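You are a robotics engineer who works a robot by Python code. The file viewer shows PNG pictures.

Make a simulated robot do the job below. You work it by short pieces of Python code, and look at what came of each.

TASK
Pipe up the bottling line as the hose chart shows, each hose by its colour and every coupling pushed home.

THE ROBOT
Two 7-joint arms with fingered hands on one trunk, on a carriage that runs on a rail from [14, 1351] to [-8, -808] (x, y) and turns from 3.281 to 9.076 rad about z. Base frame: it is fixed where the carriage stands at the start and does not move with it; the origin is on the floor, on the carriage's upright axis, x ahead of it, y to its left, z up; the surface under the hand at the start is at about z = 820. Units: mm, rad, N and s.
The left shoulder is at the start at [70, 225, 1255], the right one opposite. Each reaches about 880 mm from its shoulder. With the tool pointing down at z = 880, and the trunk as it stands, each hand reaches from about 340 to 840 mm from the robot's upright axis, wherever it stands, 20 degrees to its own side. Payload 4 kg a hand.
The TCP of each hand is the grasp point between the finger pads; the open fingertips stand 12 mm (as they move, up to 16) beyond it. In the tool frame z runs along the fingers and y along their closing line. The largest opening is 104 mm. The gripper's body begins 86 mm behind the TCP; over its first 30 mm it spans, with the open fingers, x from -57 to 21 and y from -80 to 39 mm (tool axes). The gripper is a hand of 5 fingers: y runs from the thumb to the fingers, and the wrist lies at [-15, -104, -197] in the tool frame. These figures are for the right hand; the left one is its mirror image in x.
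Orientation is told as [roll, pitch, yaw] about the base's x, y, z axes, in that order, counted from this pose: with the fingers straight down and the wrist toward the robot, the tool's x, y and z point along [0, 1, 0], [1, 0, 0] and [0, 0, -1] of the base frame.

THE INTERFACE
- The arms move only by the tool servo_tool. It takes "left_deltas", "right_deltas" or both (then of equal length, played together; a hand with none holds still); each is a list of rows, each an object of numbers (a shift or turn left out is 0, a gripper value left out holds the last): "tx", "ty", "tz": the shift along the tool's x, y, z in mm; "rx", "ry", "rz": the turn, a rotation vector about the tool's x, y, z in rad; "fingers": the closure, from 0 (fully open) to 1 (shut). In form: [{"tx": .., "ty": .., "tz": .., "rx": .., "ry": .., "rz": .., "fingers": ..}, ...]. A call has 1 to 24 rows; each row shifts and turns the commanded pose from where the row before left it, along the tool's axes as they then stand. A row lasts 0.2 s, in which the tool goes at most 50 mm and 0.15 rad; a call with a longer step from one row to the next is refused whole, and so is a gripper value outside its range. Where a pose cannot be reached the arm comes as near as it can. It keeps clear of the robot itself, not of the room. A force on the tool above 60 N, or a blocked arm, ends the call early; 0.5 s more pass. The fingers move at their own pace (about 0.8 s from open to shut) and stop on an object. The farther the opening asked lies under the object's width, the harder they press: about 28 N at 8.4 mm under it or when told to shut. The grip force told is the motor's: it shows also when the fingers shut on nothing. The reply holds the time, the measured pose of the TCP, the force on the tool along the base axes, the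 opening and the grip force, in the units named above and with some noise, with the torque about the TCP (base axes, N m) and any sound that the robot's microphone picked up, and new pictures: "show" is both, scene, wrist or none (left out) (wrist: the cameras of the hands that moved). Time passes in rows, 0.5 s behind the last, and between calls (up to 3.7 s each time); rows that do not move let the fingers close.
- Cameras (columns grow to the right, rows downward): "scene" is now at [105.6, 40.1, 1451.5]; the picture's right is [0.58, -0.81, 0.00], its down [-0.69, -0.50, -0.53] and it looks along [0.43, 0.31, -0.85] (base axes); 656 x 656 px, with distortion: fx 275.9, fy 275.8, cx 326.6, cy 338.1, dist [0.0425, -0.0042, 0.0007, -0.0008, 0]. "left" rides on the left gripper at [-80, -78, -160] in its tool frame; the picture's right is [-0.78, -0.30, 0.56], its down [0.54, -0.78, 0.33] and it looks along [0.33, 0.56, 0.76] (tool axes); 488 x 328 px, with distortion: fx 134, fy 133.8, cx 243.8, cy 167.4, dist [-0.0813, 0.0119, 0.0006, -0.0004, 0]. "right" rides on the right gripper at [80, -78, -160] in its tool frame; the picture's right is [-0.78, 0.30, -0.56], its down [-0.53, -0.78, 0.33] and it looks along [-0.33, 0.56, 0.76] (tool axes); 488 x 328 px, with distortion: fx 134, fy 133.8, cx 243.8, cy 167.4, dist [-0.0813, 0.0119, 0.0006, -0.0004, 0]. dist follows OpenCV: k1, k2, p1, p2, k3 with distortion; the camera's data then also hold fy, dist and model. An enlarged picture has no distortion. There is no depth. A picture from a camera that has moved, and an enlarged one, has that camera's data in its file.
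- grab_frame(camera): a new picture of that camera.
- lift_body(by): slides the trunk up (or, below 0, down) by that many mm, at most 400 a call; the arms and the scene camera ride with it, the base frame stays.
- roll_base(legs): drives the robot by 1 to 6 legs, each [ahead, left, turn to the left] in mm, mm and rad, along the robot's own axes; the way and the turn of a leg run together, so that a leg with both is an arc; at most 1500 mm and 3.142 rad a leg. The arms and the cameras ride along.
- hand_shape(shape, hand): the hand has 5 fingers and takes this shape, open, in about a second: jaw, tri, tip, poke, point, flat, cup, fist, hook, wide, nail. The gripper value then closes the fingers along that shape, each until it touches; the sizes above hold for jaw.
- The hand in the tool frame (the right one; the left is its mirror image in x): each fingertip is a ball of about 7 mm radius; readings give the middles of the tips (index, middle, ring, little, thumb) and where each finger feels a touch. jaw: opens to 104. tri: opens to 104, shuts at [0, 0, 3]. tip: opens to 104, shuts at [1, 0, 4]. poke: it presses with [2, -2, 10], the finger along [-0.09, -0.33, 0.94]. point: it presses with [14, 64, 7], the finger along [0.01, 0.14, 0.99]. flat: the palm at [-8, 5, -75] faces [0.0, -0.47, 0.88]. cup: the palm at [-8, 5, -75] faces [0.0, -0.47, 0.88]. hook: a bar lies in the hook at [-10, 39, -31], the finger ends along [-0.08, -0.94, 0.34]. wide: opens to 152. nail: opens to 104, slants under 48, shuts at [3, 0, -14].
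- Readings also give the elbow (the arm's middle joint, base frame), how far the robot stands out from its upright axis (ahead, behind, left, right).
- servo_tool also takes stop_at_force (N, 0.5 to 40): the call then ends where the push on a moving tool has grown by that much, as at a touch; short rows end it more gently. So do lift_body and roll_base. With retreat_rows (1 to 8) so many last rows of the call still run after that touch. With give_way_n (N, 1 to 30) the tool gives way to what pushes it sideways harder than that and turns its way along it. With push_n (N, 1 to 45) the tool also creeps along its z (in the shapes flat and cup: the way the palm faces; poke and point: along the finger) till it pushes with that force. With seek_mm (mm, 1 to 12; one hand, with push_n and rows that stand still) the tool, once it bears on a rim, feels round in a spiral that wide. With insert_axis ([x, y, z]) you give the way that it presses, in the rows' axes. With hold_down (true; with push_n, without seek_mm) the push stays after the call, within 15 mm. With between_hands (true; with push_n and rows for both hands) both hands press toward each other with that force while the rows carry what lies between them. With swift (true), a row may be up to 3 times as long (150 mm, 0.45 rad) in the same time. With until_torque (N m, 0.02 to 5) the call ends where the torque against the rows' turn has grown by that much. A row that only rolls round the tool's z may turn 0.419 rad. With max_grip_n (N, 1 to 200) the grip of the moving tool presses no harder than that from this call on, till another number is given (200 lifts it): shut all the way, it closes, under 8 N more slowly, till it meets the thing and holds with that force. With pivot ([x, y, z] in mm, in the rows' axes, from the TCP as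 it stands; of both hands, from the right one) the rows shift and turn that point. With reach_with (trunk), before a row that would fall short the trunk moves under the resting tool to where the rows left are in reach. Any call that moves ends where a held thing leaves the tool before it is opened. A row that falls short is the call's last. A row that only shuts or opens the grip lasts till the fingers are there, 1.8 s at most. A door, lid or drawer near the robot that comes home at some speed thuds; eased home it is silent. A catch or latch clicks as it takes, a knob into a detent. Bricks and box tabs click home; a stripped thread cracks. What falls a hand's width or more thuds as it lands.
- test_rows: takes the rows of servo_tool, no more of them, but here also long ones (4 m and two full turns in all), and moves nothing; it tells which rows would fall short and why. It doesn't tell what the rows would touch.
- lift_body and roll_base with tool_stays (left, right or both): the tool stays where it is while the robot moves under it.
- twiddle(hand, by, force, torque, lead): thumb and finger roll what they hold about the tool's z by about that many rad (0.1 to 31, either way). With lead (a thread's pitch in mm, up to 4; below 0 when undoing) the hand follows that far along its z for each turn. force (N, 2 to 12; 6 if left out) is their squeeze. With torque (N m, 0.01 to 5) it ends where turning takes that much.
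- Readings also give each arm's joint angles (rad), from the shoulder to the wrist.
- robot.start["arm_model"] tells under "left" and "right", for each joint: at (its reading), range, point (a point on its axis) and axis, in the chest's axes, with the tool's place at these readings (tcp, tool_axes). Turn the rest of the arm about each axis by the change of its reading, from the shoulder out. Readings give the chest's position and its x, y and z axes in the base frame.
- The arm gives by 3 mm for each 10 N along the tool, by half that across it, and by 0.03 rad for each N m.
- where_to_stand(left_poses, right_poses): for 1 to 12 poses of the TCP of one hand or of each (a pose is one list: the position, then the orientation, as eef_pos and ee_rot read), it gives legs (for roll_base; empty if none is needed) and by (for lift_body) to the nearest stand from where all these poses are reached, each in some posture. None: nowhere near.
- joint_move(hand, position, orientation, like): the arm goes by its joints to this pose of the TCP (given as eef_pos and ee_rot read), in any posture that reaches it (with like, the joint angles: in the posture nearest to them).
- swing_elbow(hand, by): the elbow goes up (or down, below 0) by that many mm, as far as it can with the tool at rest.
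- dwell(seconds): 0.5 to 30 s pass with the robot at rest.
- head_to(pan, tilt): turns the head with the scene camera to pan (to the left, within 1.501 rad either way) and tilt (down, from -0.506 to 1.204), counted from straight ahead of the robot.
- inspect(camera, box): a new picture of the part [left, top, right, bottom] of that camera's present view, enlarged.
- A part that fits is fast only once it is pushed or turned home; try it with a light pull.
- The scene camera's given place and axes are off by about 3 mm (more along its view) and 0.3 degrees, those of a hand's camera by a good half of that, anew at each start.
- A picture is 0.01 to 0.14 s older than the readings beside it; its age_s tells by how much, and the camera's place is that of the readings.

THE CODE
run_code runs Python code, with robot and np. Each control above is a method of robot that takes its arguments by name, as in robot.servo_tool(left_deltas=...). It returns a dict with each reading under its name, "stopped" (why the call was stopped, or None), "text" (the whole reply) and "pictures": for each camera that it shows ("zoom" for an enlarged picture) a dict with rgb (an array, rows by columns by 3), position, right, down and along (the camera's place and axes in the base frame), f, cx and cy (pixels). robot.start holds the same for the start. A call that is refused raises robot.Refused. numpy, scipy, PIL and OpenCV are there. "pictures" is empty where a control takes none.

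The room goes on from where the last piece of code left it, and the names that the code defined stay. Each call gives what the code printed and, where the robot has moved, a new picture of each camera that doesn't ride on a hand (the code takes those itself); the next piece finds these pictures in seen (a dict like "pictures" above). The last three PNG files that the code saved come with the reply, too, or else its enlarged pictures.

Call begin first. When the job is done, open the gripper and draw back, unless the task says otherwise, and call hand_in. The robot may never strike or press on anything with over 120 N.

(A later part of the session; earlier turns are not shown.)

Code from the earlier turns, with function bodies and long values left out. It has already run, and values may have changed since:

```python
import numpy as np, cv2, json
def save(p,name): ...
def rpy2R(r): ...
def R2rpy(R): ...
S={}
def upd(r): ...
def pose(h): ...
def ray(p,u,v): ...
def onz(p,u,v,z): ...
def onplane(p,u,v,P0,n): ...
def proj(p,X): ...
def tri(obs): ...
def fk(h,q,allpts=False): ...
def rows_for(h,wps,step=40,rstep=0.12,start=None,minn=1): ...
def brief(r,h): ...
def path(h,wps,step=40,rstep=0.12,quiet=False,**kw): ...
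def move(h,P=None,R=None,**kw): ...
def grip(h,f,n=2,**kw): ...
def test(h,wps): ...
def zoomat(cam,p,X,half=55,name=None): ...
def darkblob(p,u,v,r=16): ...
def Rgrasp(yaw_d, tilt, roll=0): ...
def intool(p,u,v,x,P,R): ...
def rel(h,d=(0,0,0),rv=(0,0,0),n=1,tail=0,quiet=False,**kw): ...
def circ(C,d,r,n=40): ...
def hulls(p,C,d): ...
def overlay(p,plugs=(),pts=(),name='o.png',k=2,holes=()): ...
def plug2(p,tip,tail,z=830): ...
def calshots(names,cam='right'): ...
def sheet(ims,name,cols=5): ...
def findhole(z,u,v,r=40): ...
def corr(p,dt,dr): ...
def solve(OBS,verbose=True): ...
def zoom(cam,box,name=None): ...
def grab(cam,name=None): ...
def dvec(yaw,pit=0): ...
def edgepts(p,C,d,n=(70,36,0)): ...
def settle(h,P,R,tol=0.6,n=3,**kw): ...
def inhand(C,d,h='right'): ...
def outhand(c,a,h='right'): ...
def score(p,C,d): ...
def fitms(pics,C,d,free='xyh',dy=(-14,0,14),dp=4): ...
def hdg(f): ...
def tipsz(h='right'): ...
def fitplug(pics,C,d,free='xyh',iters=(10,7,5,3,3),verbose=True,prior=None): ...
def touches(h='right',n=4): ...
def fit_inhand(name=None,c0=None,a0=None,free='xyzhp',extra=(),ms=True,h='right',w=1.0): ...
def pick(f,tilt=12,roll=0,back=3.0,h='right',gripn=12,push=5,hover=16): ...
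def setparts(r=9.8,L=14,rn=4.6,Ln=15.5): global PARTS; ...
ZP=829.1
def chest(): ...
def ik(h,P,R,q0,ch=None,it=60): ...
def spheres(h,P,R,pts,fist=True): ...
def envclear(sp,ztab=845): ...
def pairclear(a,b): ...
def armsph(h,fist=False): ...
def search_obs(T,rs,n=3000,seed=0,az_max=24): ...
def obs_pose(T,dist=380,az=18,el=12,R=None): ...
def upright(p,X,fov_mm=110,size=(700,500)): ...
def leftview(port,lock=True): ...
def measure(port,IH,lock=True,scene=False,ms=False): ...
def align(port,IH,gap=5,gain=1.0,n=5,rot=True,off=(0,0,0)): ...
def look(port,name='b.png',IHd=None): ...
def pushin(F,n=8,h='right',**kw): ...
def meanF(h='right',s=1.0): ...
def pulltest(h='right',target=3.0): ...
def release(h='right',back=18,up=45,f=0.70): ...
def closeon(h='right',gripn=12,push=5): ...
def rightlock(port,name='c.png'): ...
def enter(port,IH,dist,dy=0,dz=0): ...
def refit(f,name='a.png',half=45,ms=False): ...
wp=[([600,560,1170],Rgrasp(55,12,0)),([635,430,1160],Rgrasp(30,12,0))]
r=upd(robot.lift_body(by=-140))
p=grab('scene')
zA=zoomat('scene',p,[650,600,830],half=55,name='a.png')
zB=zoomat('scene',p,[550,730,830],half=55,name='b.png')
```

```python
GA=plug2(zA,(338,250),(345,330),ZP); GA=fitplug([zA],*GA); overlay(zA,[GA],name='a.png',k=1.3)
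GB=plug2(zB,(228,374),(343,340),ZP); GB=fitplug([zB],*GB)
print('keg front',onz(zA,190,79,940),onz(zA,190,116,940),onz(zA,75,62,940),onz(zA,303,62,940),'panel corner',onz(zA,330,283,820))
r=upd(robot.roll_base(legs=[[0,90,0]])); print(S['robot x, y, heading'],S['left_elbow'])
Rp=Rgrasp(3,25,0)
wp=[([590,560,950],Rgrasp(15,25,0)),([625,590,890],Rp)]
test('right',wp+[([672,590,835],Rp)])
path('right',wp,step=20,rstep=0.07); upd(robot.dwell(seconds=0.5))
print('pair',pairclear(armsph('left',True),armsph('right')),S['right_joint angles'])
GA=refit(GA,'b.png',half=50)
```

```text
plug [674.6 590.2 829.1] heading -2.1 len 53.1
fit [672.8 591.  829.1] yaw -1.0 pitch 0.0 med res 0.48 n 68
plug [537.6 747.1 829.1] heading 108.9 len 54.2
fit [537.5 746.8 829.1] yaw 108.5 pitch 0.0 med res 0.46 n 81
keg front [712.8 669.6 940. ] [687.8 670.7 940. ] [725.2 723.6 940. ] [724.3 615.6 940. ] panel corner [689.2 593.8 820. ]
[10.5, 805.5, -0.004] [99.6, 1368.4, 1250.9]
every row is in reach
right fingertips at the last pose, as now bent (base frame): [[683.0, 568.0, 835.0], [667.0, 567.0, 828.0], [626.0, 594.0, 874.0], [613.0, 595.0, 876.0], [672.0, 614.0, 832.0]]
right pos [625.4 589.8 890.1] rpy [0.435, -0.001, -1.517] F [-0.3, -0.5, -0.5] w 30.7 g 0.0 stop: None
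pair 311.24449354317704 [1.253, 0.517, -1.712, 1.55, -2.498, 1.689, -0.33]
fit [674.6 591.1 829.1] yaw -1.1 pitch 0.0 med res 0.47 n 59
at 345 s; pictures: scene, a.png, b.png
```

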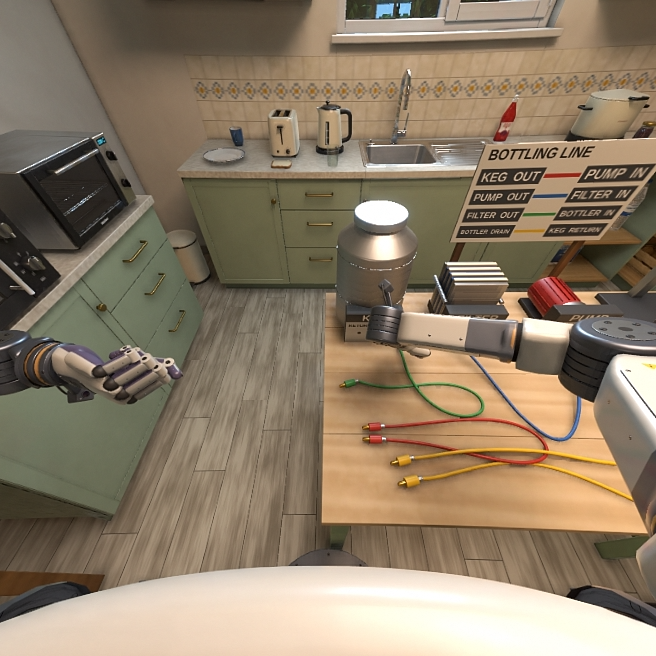

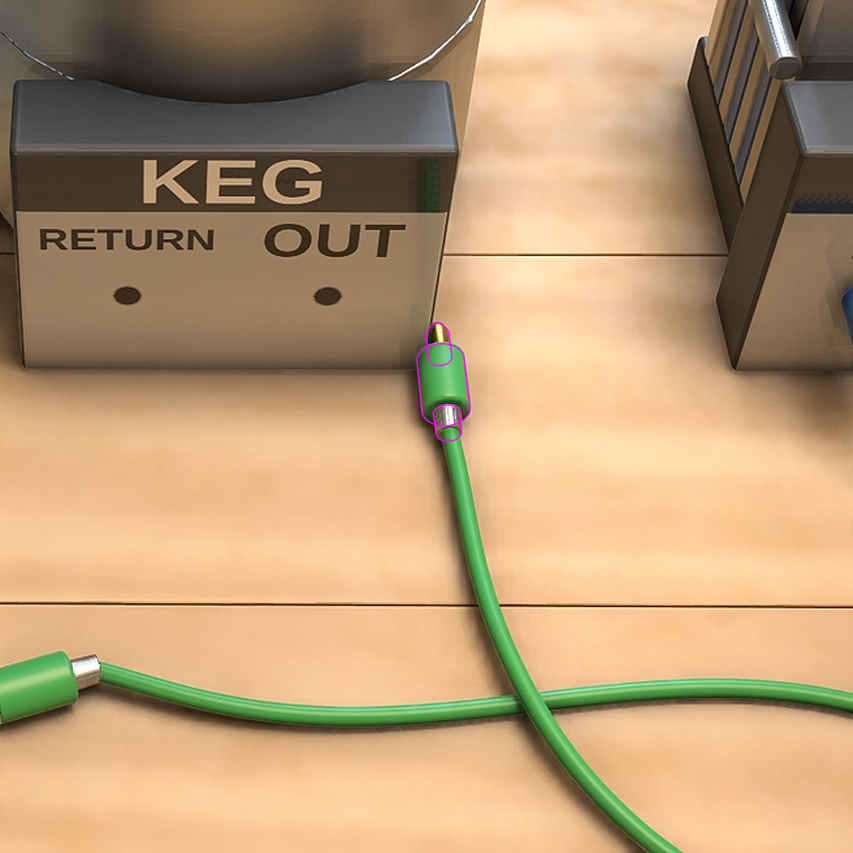

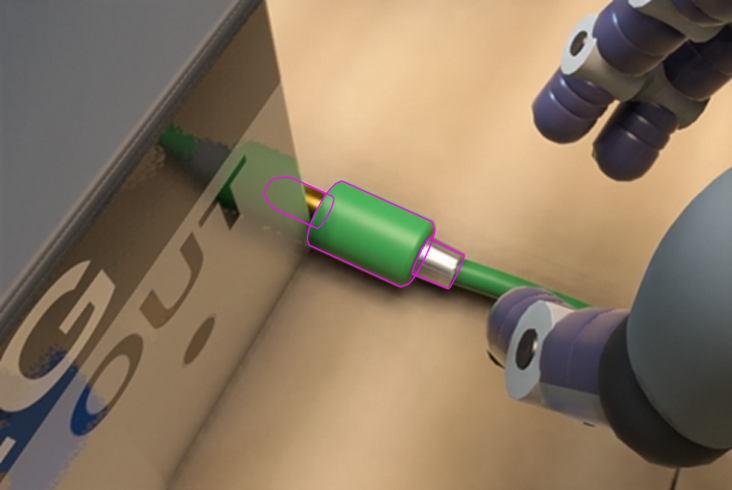

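```python
Rp=Rgrasp(0,25,2)
move('right',[668,591,875],Rp,step=6,stop_at_force=3)
move('right',[669.5,591,852],Rp,step=4,stop_at_force=3); upd(robot.dwell(seconds=0.5)); e=np.array([669.5,591,0])-pose('right')[0]
r=rel('right',(e[0]*.7,e[1]*.7,-22),n=11,stop_at_force=3); tipsz()
closeon(gripn=10,push=5)
z=zoom('right',[195,150,290,214],'a.png')
rel('right',(-22,6,3),n=8,tail=1,stop_at_force=4); tipsz()
z=zoom('right',[195,150,290,214],'b.png')
```

```text
right pos [668.7 591.2 875.4] rpy [0.435, -0.033, -1.573] F [-0.1, 0.5, -0.1] w 30.7 g 0.1 stop: None
right pos [668.9 592.5 851.2] rpy [0.438, -0.033, -1.572] F [-0.2, 0.0, -0.2] w 30.7 g 0.0 stop: None
right pos [669.6 589.4 835.7] rpy [0.439, -0.037, -1.571] F [0.7, -0.7, 0.1] w 30.8 g 0.1 stop: stopped in row 11 (right hand): the force on the tool changed by as much as was asked; the commanded pose now lies on the row's line, as far along as the tool got
    right_touch: [-, [-12.4, 21.8, 11.7], -, -, -]
tips tool [[8.9, 21.4, 4.3], [-8.4, 22.8, 3.8], [-0.2, -23.4, 2.2]] z [836.4 829.5 832.8]
right pos [670.1 589.3 835.4] rpy [0.442, -0.042, -1.574] F [0.5, 0.1, 4.4] w 30.8 g 0.1 stop: None
    right_touch: [-, [-12.2, 19.0, 11.1], -, -, -]
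tips tool [[8.9, 21.4, 4.3], [-8.8, 21.6, 2.4], [-0.2, -23.4, 2.2]] z [836.2 830.4 832.3]
right pos [669.4 589.2 835.1] rpy [0.442, -0.044, -1.574] F [0.8, -0.7, 4.8] w 10.9 g 10.3 stop: None
    right_touch: [[8.0, 6.6, 7.2], [-10.4, 9.7, 7.9], -, -, [-1.9, -10.1, 4.4]]
tips tool [[8.8, 11.9, 5.5], [-9.0, 13.7, 3.8], [0.0, -15.5, 2.9]] z [834.4 828.4 831.8]
right pos [649.3 596.1 835.8] rpy [0.441, -0.039, -1.575] F [0.8, 0.3, 1.7] w 10.2 g 7.0 stop: None
    right_touch: [[7.8, 6.5, 6.1], [-9.9, 9.7, 3.9], -, -, [-1.3, -10.8, 4.3]]
tips tool [[8.9, 11.3, 4.7], [-9.0, 13.7, 3.8], [-1.0, -15.7, 2.7]] z [835.8 829.1 832.3]
at 357 s; pictures: scene, a.png, b.png
```

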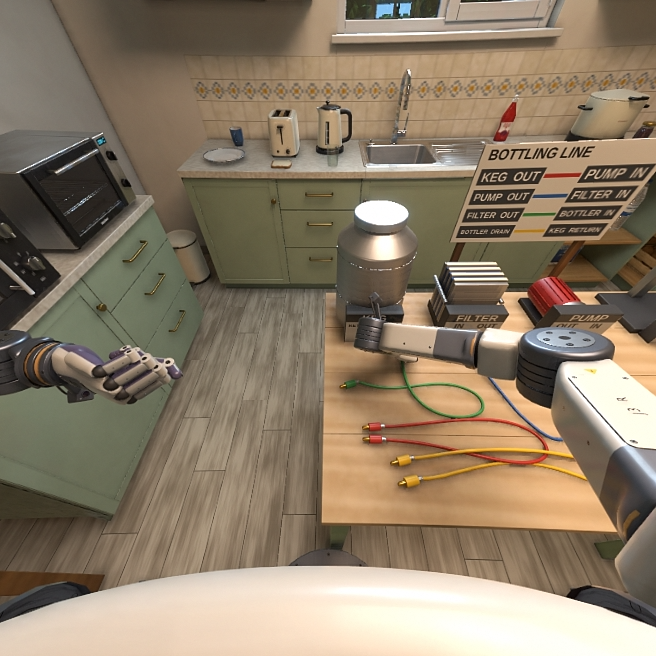

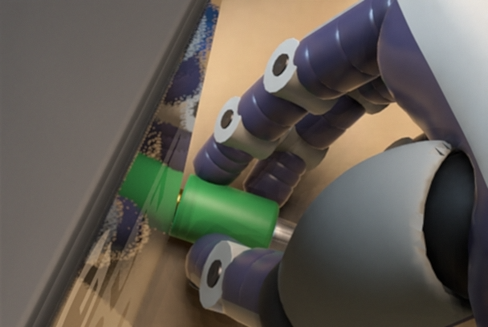

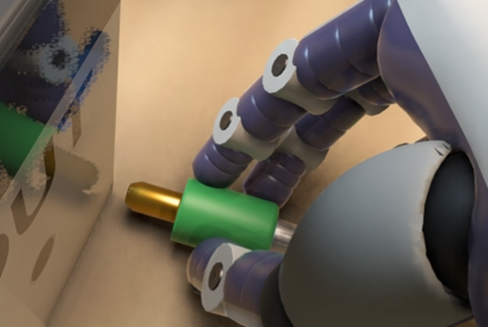

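```python
wp=[([630,625,842],Rgrasp(20,25,2)),([600,660,857],Rgrasp(45,25,2)),([550,690,858],Rgrasp(70,25,2))]
test('right',wp); r=path('right',wp,step=8,rstep=0.05); tipsz()
grab('right','a.png'); zoom('right',[195,150,290,214],'b.png')
```

```text
right hand would fall short: row 3 (row 3: joint 5 at its end (1 is at the shoulder); short by 17.0 mm and 0.122 rad; another posture of the arm reaches the last pose; with reach_with the robot looks for a place from which the rows are in reach)
right fingertips at the last pose, as now bent (base frame): [[563.0, 695.0, 858.0], [561.0, 678.0, 851.0], [527.0, 644.0, 906.0], [521.0, 632.0, 907.0], [535.0, 695.0, 854.0]]
right pos [561.9 682.  859.3] rpy [0.425, -0.028, -0.444] F [-0.3, 0.9, -0.1] w 11.5 g 7.1 stop: None
    right_touch: [[7.6, 5.7, 6.2], [-9.6, 8.7, 3.0], -, -, [-0.6, -10.6, 4.6]]
    right hand out of reach, approached as far as the arm can: row 1 (row 1: joint 5 at its end (1 is at the shoulder); short by 7.0 mm and 0.052 rad)
tips tool [[9.7, 11.3, 4.9], [-9.0, 13.7, 3.8], [-0.8, -15.8, 2.7]] z [859.2 852.5 856.1]
at 364 s; pictures: scene, a.png, b.png
```

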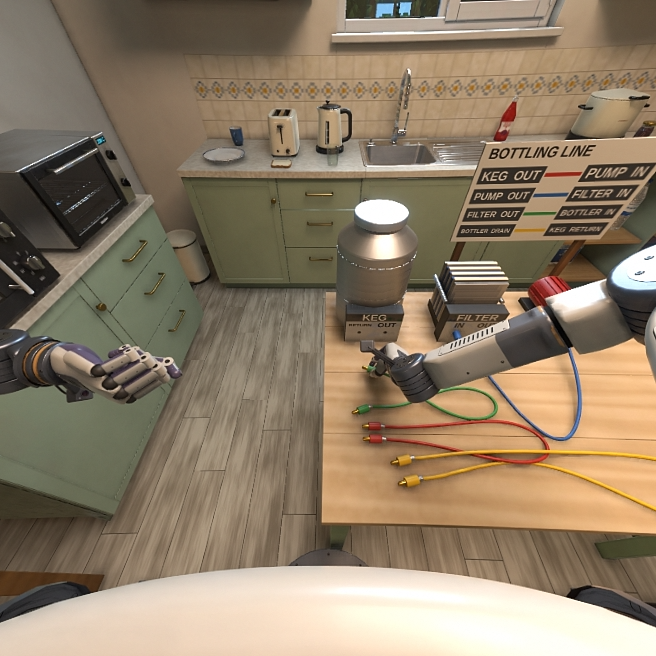

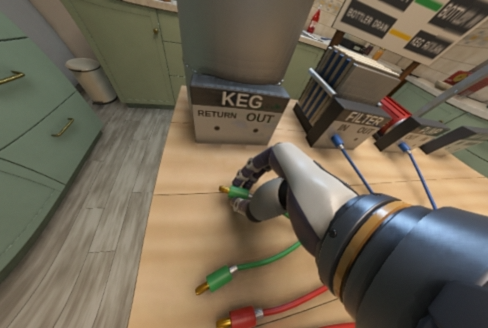

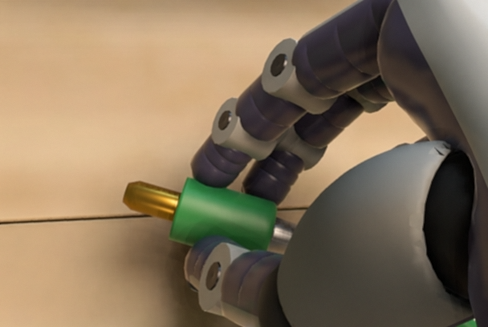

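```python
print(S['right_joint angles'],S['right_elbow'])
pl=grab('left'); z=zoomat('left',pl,[520,560,830],half=75); save(upright(z,[520,560,830],fov_mm=520,size=(800,600)),'a.png')
p=grab('scene'); zoomat('scene',p,[520,580,830],half=90,name='b.png')
```

```text
[1.627, 0.517, -2.412, 1.899, -2.852, 0.96, -0.408] [380.1, 424.7, 1256.9]
at 364 s; pictures: a.png, b.png
```

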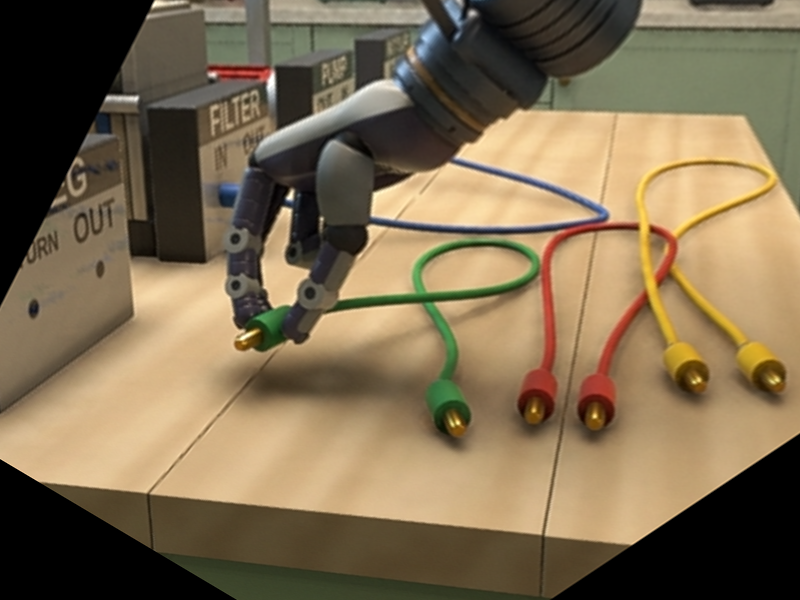

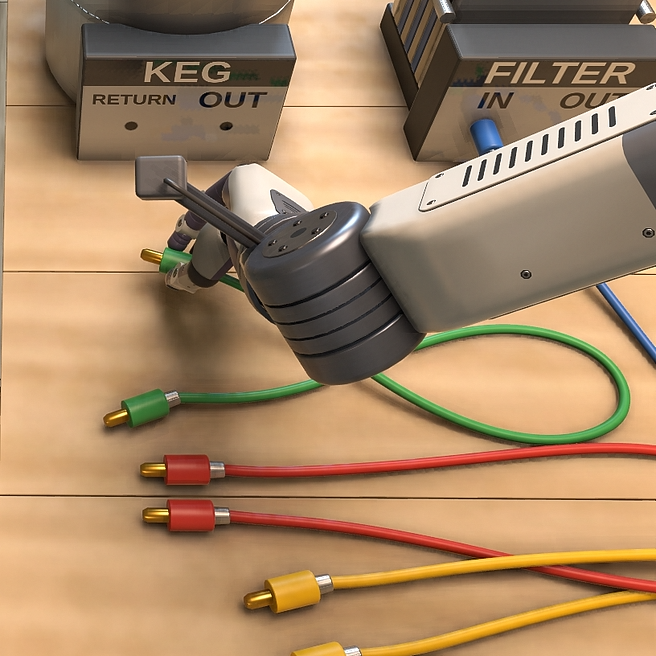

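```python
move('right',[570,678,843],Rgrasp(55,25,2),step=5,rstep=0.04)
rel('right',(0,0,-10),n=5,stop_at_force=2.5)
grip('right',0.70,max_grip_n=200)
rel('right',(0,0,40),n=4,tail=1)
wp=[([590,640,930],Rgrasp(45,8,0)),([560,400,1030],Rgrasp(40,5,0))]
test('right',wp); path('right',wp,step=25,rstep=0.08); print(S['right_joint angles'])
p=grab('scene'); zs=zoomat('scene',p,[520,580,830],half=90,name='b.png')
```

```text
right pos [570.6 679.9 842.3] rpy [0.436, -0.037, -0.614] F [-0.3, 0.3, -0.8] w 11.5 g 7.1 stop: None
    right_touch: [[7.7, 5.9, 5.8], [-8.4, 8.6, 2.5], -, -, [-0.5, -10.0, 4.5]]
right pos [569.8 679.6 835.2] rpy [0.439, -0.036, -0.612] F [0.7, 0.0, 0.8] w 10.0 g 8.4 stop: stopped in row 5 (right hand): the force on the tool changed by as much as was asked; the commanded pose now lies on the row's line, as far along as the tool got
    right_touch: [[6.9, 6.2, 5.6], [-7.8, 7.8, 3.7], -, -, [0.2, -11.3, 4.4]]
right pos [569.9 679.2 834.9] rpy [0.435, -0.038, -0.61] F [0.0, -0.2, 0.3] w 29.5 g 0.0 stop: None
right pos [568.9 678.1 877.6] rpy [0.437, -0.038, -0.609] F [0.4, 0.8, 0.1] w 29.5 g 0.1 stop: None
every row is in reach
right fingertips at the last pose, as now bent (base frame): [[581.0, 388.0, 1024.0], [567.0, 377.0, 1023.0], [532.0, 386.0, 1082.0], [522.0, 379.0, 1086.0], [544.0, 419.0, 1025.0]]
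right pos [ 559.7  399.8 1028.3] rpy [0.084, 0.005, -0.879] F [-0.1, -0.1, -0.8] w 29.5 g 0.0 stop: None
[1.927, 1.162, -2.126, 1.918, -2.183, 1.304, -1.353]
at 374 s; pictures: scene, b.png
```

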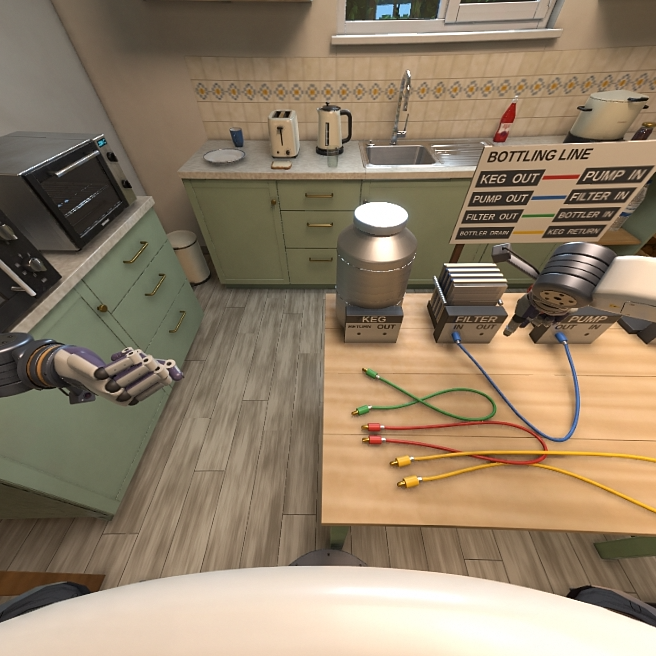

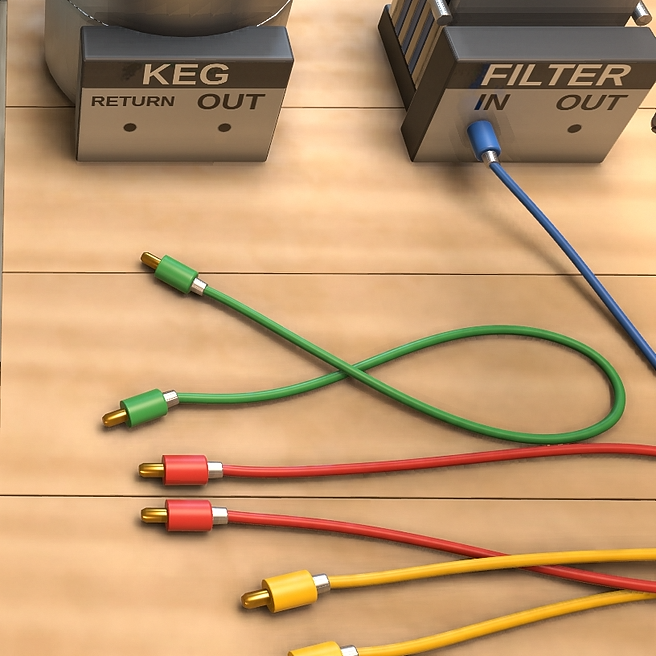

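```python
GA=plug2(zs,(142,256),(204,289),ZP); GA=fitplug([zs],*GA)
GB=plug2(zs,(104,422),(177,396),ZP); GB=fitplug([zs],*GB)
Rp=Rgrasp(hdg(GA),0,0)
wp=[([570,620,950],Rp),(GA[0]+[0,0,50],Rp)]
t=test('right',wp+[(GA[0]+[0,0,3],Rp),([520,700,980],Rgrasp(85,0,0))])
if 'every row' in t['text']:
    path('right',wp,step=25,rstep=0.08); upd(robot.dwell(seconds=0.5))
    GA=refit(GA); pick(GA,tilt=0,roll=0,back=0.5)
    closeon(gripn=25,push=6)
    rel('right',(0,0,6),n=3,tail=2); tipsz()
    zoom('right',[195,150,290,214],'b.png')
```

```text
plug [570.6 685.1 829.1] heading 55.4 len 53.0
fit [570.7 684.8 829.1] yaw 54.2 pitch 0.0 med res 0.09 n 69
plug [461.5 718.4 829.1] heading 110.3 len 54.9
fit [462.1 719.  829.1] yaw 110.2 pitch 0.0 med res 0.04 n 76
every row is in reach
right fingertips at the last pose, as now bent (base frame): [[543.0, 707.0, 975.0], [541.0, 689.0, 976.0], [510.0, 676.0, 1036.0], [508.0, 664.0, 1042.0], [495.0, 702.0, 977.0]]
right pos [569.  685.4 878.3] rpy [0.005, -0.004, -0.621] F [-0.1, 0.2, -0.1] w 29.5 g 0.1 stop: None
fit [570.8 685.2 829.1] yaw 54.0 pitch 0.0 med res 0.41 n 76
xy error [ 1.2 -0.5]
right pos [572.2 684.3 832.6] rpy [0.0, 0.004, -0.631] F [-0.8, 0.6, 0.1] w 30.5 g 0.1 stop: stopped in row 9 (right hand): the force on the tool changed by as much as was asked; the commanded pose now lies on the row's line, as far along as the tool got
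right pos [571.  684.6 832.7] rpy [0.002, 0.006, -0.631] F [-0.2, -0.6, 4.3] w 31.1 g 0.1 stop: None
    right_touch: [-, [-13.3, 21.3, 12.4], -, -, [3.8, -25.4, 12.1]]
tips tool [[8.6, 22.7, 3.6], [-9.0, 23.1, 3.5], [0.3, -23.3, 2.5]] z [829.  829.  830.3]
in hand [ 0.4 -0.5  3.6] tilt 0.1 skew -0.2
right pos [571.1 685.4 831.3] rpy [0.005, -0.002, -0.632] F [1.7, -1.3, 5.7] w 29.6 g 0.0 stop: None
    right_touch: [[12.2, 22.3, 12.6], [-12.6, 20.2, 11.0], -, -, [3.5, -22.8, 10.9]]
tips tool [[8.6, 20.6, 3.4], [-8.3, 21.3, 4.3], [0.2, -19.9, 1.5]] z [828.  827.  829.8]
right pos [570.5 686.7 831.6] rpy [0.002, -0.003, -0.629] F [-1.6, 0.7, 4.7] w 13.3 g 25.1 stop: None
    right_touch: [[8.4, 8.7, 4.8], [-7.9, 8.1, 2.5], -, -, [1.3, -12.5, 3.9]]
tips tool [[8.1, 13.3, 3.1], [-7.7, 13.0, 3.7], [-0.2, -15.8, 3.5]] z [828.6 827.9 828.1]
right pos [570.5 684.5 836.5] rpy [0.002, -0.003, -0.629] F [-0.3, 0.6, -0.7] w 12.0 g 25.0 stop: None
    right_touch: [[7.9, 8.9, 4.0], [-7.6, 9.2, 3.5], -, -, [-0.2, -10.2, 2.9]]
tips tool [[8.1, 13.3, 3.1], [-7.7, 13.0, 3.7], [-0.3, -13.7, 3.4]] z [833.5 832.8 833.1]
at 388 s; pictures: scene, a.png, b.png
```

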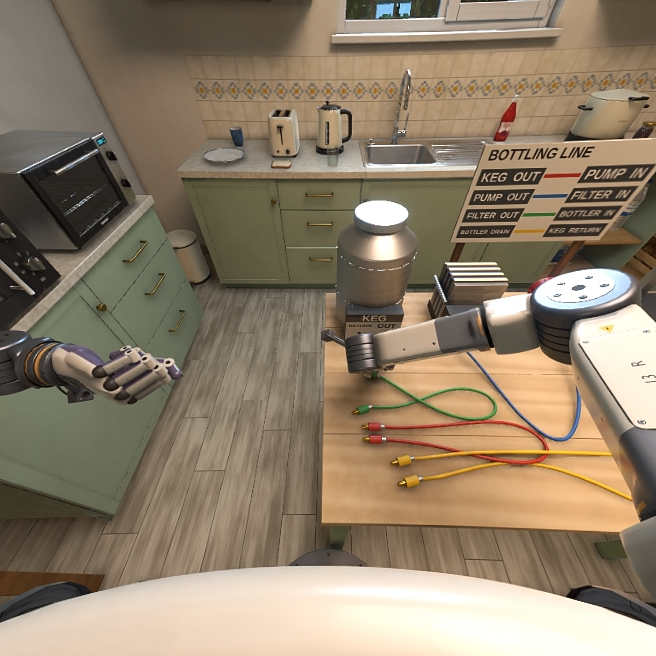

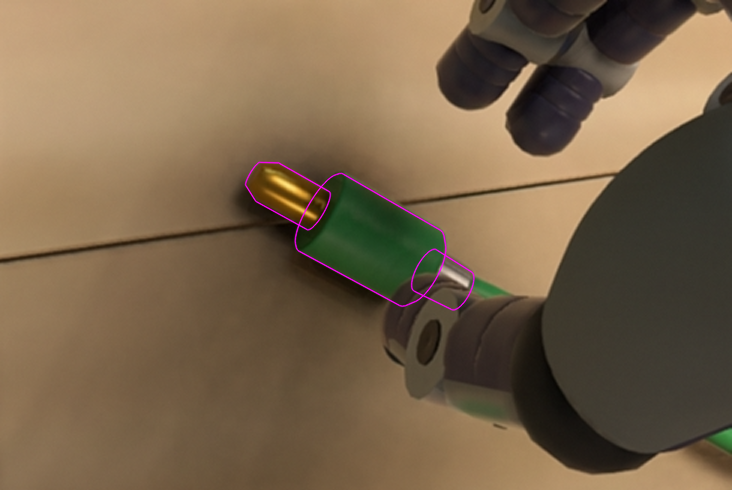

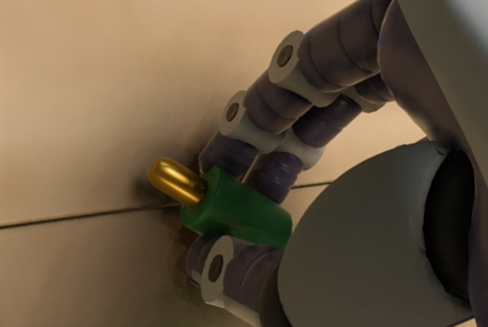

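```python
def lview(X,name='a.png',half=75,fov=520):
    pl=grab('left'); z=zoomat('left',pl,X,half=half); save(upright(z,X,fov_mm=fov,size=(800,600)),name)
r=path('right',[([572,685,880],Rgrasp(57,0,0)),([570,685,925],Rgrasp(65,0,0))],step=8,rstep=0.04); tipsz()
lview([520,560,860]); zoom('right',[195,150,290,214],'b.png')
```

```text
right pos [571.5 685.3 923.3] rpy [0.001, -0.001, -0.436] F [-0.7, -1.1, 0.1] w 12.0 g 25.2 stop: None
    right_touch: [[7.9, 9.2, 4.2], [-7.6, 8.9, 3.9], -, -, [-0.4, -9.1, 3.1]]
tips tool [[8.1, 13.3, 3.1], [-7.7, 13.0, 3.7], [-0.3, -13.7, 3.4]] z [920.2 919.6 919.9]
at 391 s; pictures: scene, a.png, b.png
```

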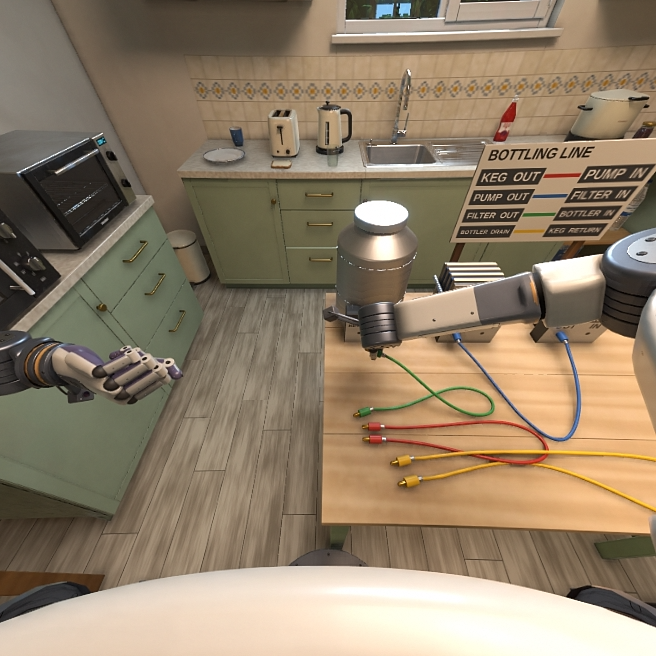

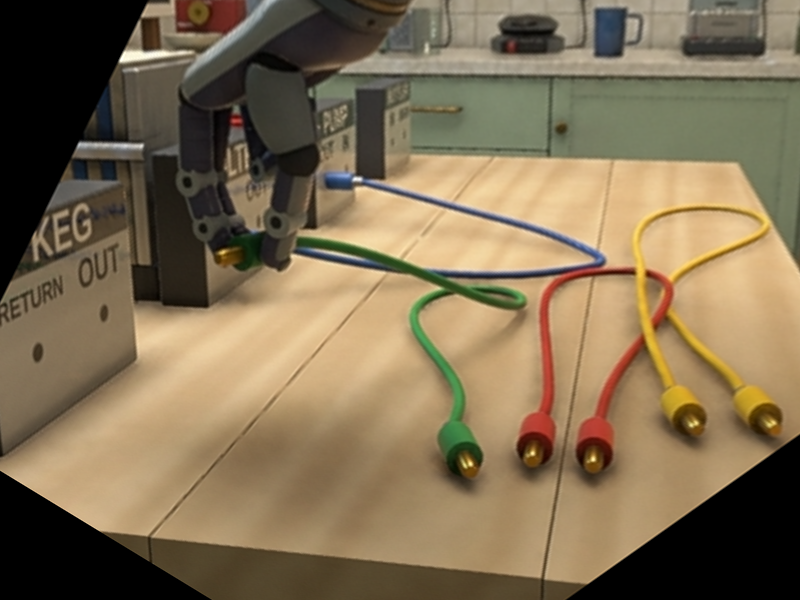

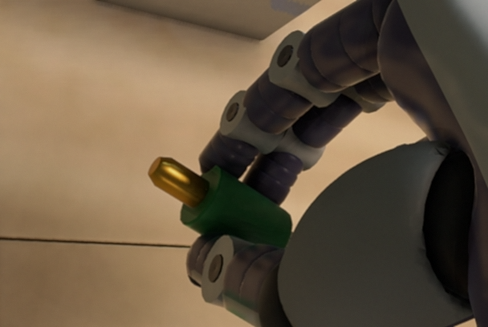

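```python
wp=[([530,690,975],Rgrasp(85,0,0)),([495,690,1000],Rgrasp(100,0,0))]
t=test('right',wp)
if 'every row' in t['text']:
    r=path('right',wp,step=7,rstep=0.04); tipsz()
lview([520,560,880]); zoom('right',[195,150,290,214],'b.png')
```

```text
every row is in reach
right fingertips at the last pose, as now bent (base frame): [[506.0, 700.0, 996.0], [508.0, 684.0, 997.0], [495.0, 665.0, 1067.0], [495.0, 653.0, 1071.0], [480.0, 687.0, 997.0]]
right pos [ 493.2  689.4 1000.4] rpy [-0.002, 0.0, 0.175] F [0.4, 0.0, -1.1] w 11.0 g 24.7 stop: None
    right_touch: [[8.5, 9.3, 3.6], [-10.6, 8.6, 4.0], -, -, [-0.9, -10.2, 3.5]]
tips tool [[8.1, 13.3, 3.1], [-11.1, 13.9, 4.2], [-0.2, -13.8, 2.9]] z [997.3 996.2 997.5]
at 396 s; pictures: scene, a.png, b.png
```

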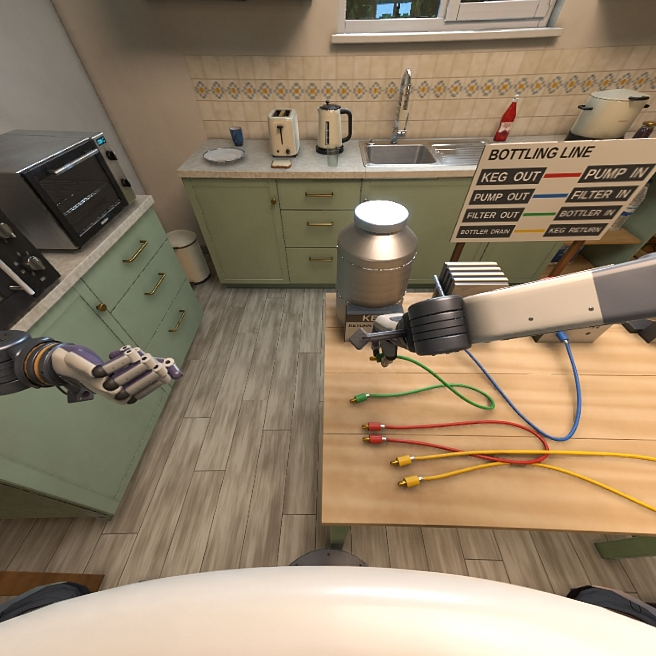

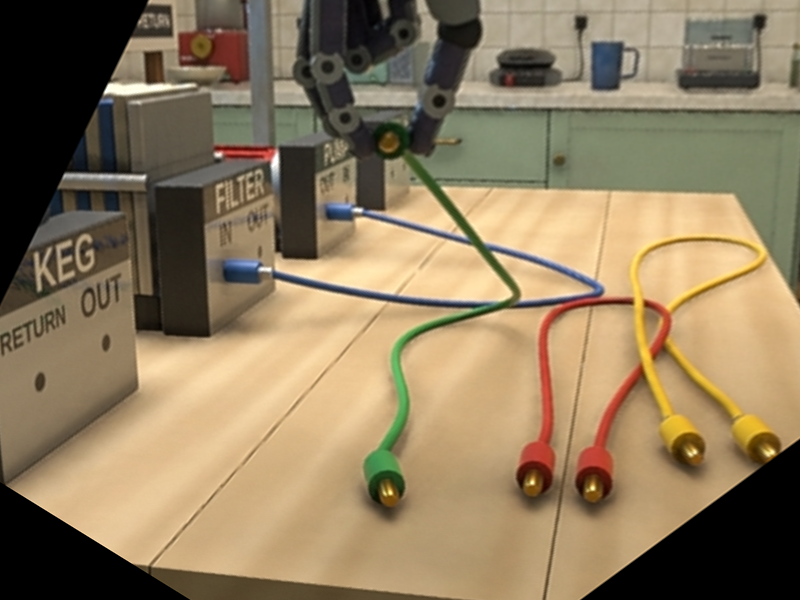

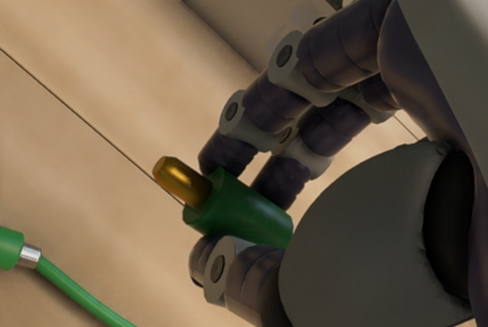

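```python
wp=[([595,690,1000],Rgrasp(103,0,0))]
t=test('right',wp+[([520,690,930],Rgrasp(103,0,0)),([490,695,860],Rgrasp(100,0,0))])
if 'every row' in t['text']:
    r=path('right',wp,step=7,rstep=0.04); tipsz()
    lview([520,560,880],'a.png')
    r=path('right',[([555,690,955],Rgrasp(103,0,0)),([510,690,905],Rgrasp(103,0,0))],step=7,rstep=0.04); tipsz()
    lview([520,560,880],'b.png')
```

```text
every row is in reach
right fingertips at the last pose, as now bent (base frame): [[501.0, 707.0, 856.0], [505.0, 689.0, 856.0], [491.0, 670.0, 927.0], [491.0, 658.0, 931.0], [476.0, 692.0, 858.0]]
right pos [ 594.6  691.  1001.8] rpy [0.005, 0.009, 0.224] F [0.0, -0.2, -0.3] w 9.9 g 25.3 stop: None
    right_touch: [[10.4, 9.3, 2.6], [-9.2, 9.1, 4.5], -, -, [-0.7, -9.7, 2.9]]
tips tool [[9.5, 12.4, 4.4], [-9.3, 11.7, 3.4], [-0.1, -13.8, 2.5]] z [997.3 998.2 999.4]
right pos [512.3 688.8 903.6] rpy [0.0, -0.003, 0.233] F [0.0, 0.9, -1.6] w 10.8 g 24.8 stop: None
    right_touch: [[8.8, 9.1, 2.5], [-8.8, 8.7, 4.1], -, -, [0.3, -10.4, 3.2]]
tips tool [[7.6, 12.8, 3.6], [-8.7, 12.4, 3.2], [-0.1, -13.8, 2.5]] z [900.  900.4 901.1]
at 407 s; pictures: scene, a.png, b.png
```

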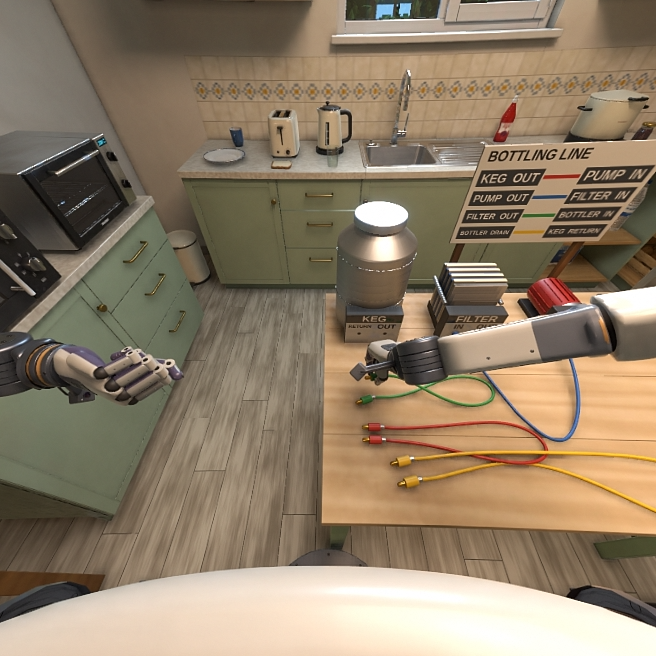

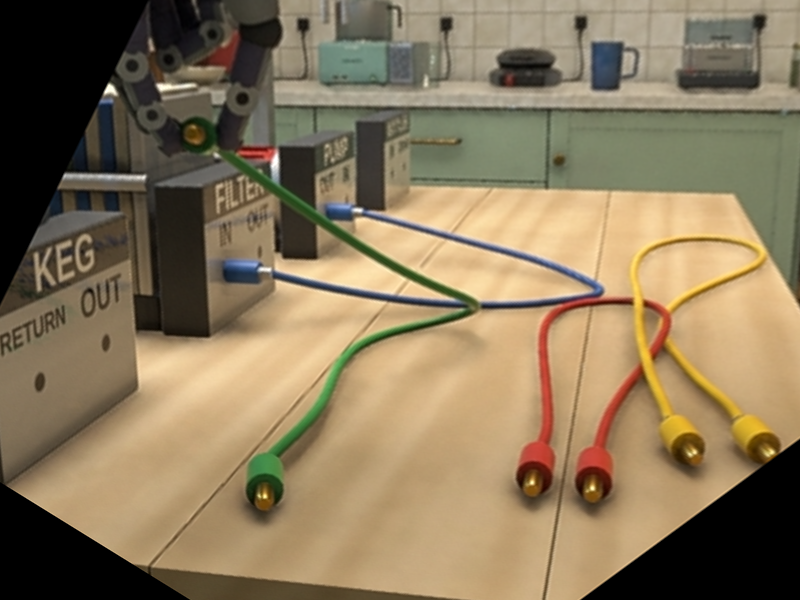

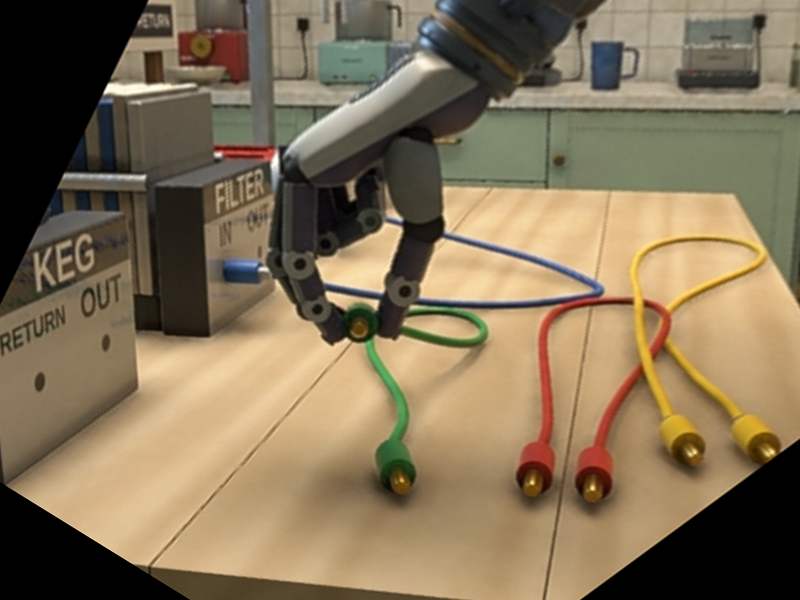

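```python
REF=zoom('right',[195,150,290,214])
def creep(ref=None,name=None):
    ref=REF if ref is None else ref
    z=zoom('right',[195,150,290,214],name)
    def nip(z):
        im=z['rgb'].astype(int); hsv=cv2.cvtColor(z['rgb'],cv2.COLOR_RGB2HSV)
        m=((hsv[...,1]>165)&(hsv[...,0]>10)&(hsv[...,0]<30)&(hsv[...,2]>25)).astype(np.uint8); m[:130]=0; m[250:]=0; m[:,:100]=0; m[:,215:]=0
        m=cv2.morphologyEx(m,cv2.MORPH_CLOSE,np.ones((9,9),np.uint8))
        n,lab,st,c=cv2.connectedComponentsWithStats(m)
        if n<2: return np.array([np.nan,np.nan])
        k=1+np.argmax(st[1:,4]); return c[k]
    d=nip(z)-nip(ref); print('nipple shift px',d,'grip',S['right_gripper_force'],'w',S['right_gripper_width']); return np.linalg.norm(d)
wp=[([580,690,990],Rgrasp(95,5,0)),([610,690,1060],Rgrasp(88,10,0)),([620,690,1110],Rgrasp(85,15,0))]
t=test('right',wp)
if 'every row' in t['text']:
    for i,w in enumerate(wp):
        r=path('right',[w],step=7,rstep=0.04); c=creep(name='c.png')
        if r['stopped'] or c>10: break
        if i>0: lview([540,580,930],'ab'[i-1]+'.png',half=85,fov=600)
```

```text
every row is in reach
right fingertips at the last pose, as now bent (base frame): [[633.0, 698.0, 1108.0], [630.0, 682.0, 1105.0], [611.0, 650.0, 1167.0], [608.0, 638.0, 1168.0], [605.0, 693.0, 1107.0]]
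right pos [579.3 690.1 989.8] rpy [0.083, -0.005, 0.087] F [0.3, 0.6, -1.1] w 10.3 g 25.1 stop: None
    right_touch: [[7.9, 8.8, 2.7], [-8.7, 10.2, 3.6], -, -, [-1.0, -9.1, 2.5]]
nipple shift px [4.5 3. ] grip 25.1 w 10.3
right pos [ 609.9  690.9 1059.5] rpy [0.174, 0.002, -0.032] F [0.7, -1.1, -0.7] w 10.2 g 24.9 stop: None
    right_touch: [[8.1, 8.6, 3.1], [-8.7, 10.4, 2.9], -, -, [-0.8, -9.1, 3.2]]
nipple shift px [5.1 3. ] grip 24.9 w 10.2
right pos [ 620.6  689.6 1109.5] rpy [0.259, 0.001, -0.089] F [-0.1, 0.2, -0.3] w 10.9 g 24.8 stop: None
    right_touch: [[6.1, 9.4, 3.4], [-8.2, 9.7, 2.8], -, -, [-1.7, -9.0, 1.8]]
nipple shift px [10.2 -0.2] grip 24.8 w 10.9
at 416 s; pictures: scene, a.png, c.png
```

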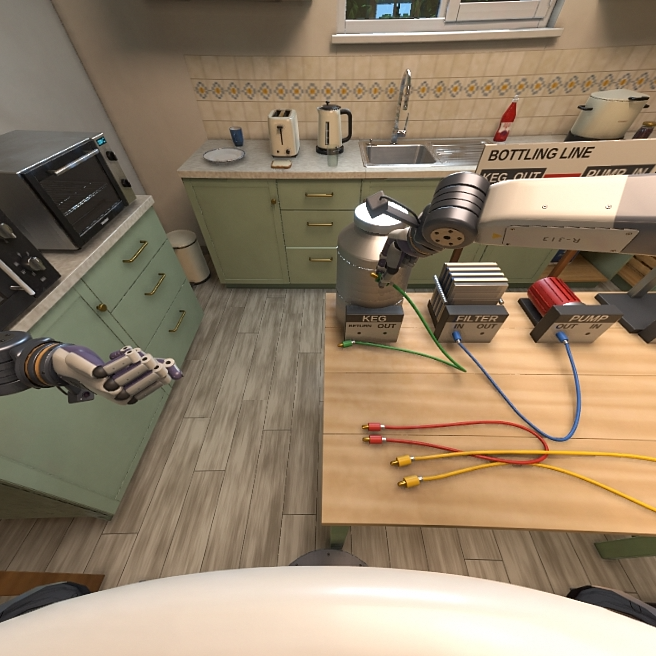

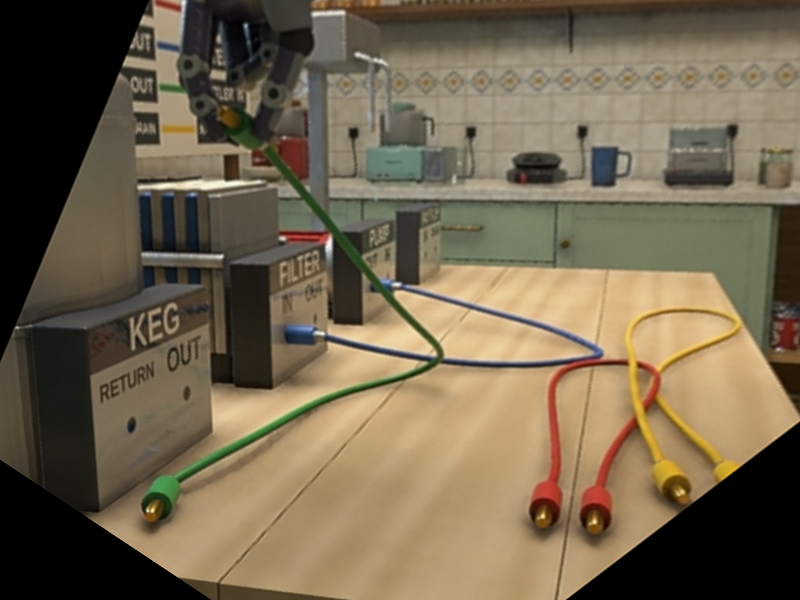

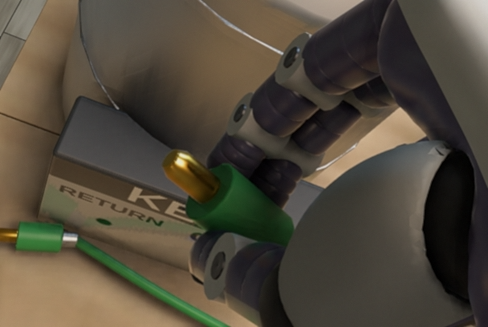

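```python
wp=[([570,690,1030],Rgrasp(80,12,0)),([520,690,940],Rgrasp(76,6,0)),([500,690,885],Rgrasp(76,2,0))]
t=test('right',wp)
r=path('right',wp,step=10,rstep=0.05); c=creep(name='c.png')
lview([540,580,870],'a.png')
```

```text
every row is in reach
right fingertips at the last pose, as now bent (base frame): [[515.0, 693.0, 882.0], [508.0, 680.0, 883.0], [490.0, 665.0, 951.0], [485.0, 653.0, 954.0], [486.0, 693.0, 884.0]]
right pos [499.4 691.  885.3] rpy [0.038, 0.0, -0.244] F [-0.2, 0.3, 0.0] w 10.2 g 25.0 stop: None
    right_touch: [[9.9, 9.1, 2.6], [-8.2, 9.1, 3.3], -, -, [0.9, -8.9, 2.3]]
nipple shift px [ 4.5 -5. ] grip 25.0 w 10.2
at 423 s; pictures: scene, c.png, a.png
```

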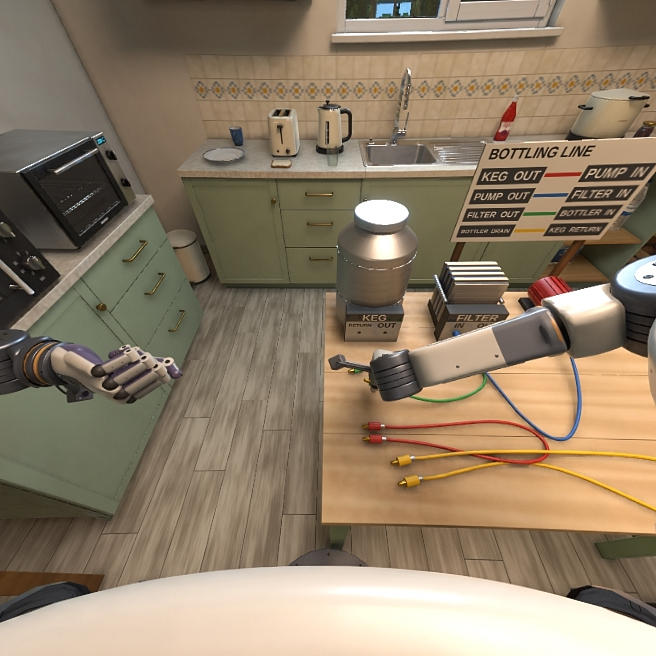

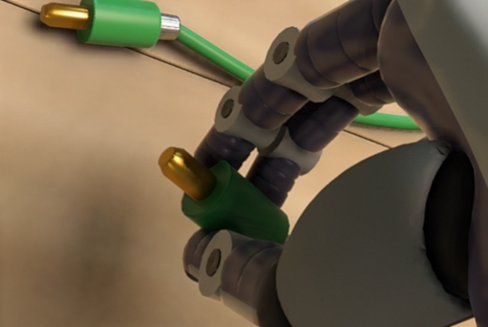

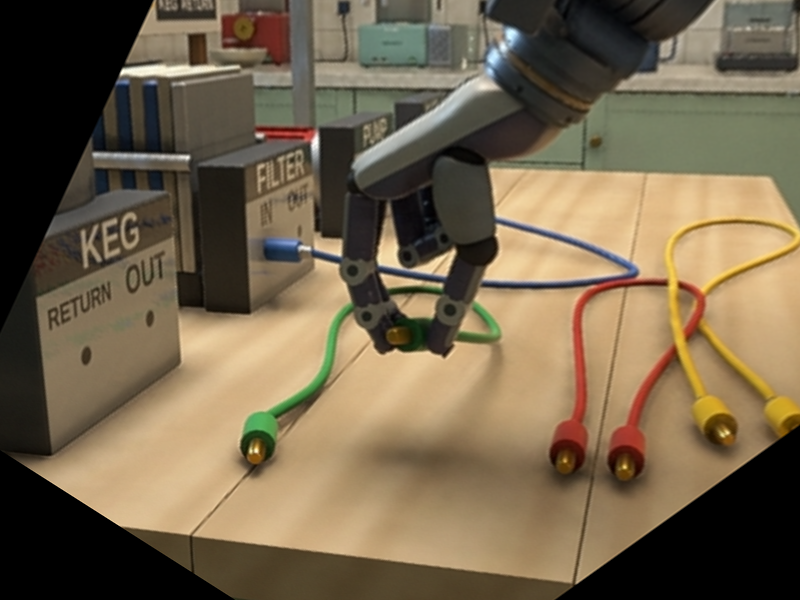

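```python
move('right',[497,690,845],Rgrasp(78,0,0),step=6,rstep=0.04)
rel('right',(0,0,-15),n=8,stop_at_force=2.5)
grip('right',0.70,max_grip_n=200)
rel('right',(0,0,45),n=4,tail=1)
path('right',[([540,620,950],Rgrasp(65,0,0)),([560,420,1030],Rgrasp(50,0,0))],step=25,rstep=0.08)
p=grab('scene'); zs=zoomat('scene',p,[540,580,830],half=90,name='b.png')
```

```text
right pos [497.9 690.5 844.9] rpy [0.0, 0.003, -0.211] F [-0.2, 0.1, 0.2] w 10.2 g 25.2 stop: None
    right_touch: [[9.7, 8.7, 3.1], [-9.0, 9.7, 3.0], -, -, [-0.3, -8.4, 1.6]]
right pos [498.6 690.7 834.7] rpy [0.0, 0.001, -0.213] F [-0.1, 0.3, 1.5] w 10.6 g 25.1 stop: stopped in row 8 (right hand): the force on the tool changed by as much as was asked; the commanded pose now lies on the row's line, as far along as the tool got
    right_touch: [[10.5, 10.0, 3.6], [-8.8, 9.5, 2.6], -, -, [0.4, -8.4, 1.7]]
right pos [498.7 690.6 834.4] rpy [0.0, 0.001, -0.213] F [-0.6, 0.8, 0.0] w 32.4 g 0.1 stop: None
right pos [498.1 689.4 878.7] rpy [0.0, 0.001, -0.213] F [-0.1, 0.5, 0.7] w 32.4 g 0.1 stop: None
right pos [ 560.1  420.8 1029.3] rpy [0.003, 0.003, -0.698] F [-0.2, 0.3, 0.1] w 32.4 g 0.2 stop: None
at 433 s; pictures: scene, b.png
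```

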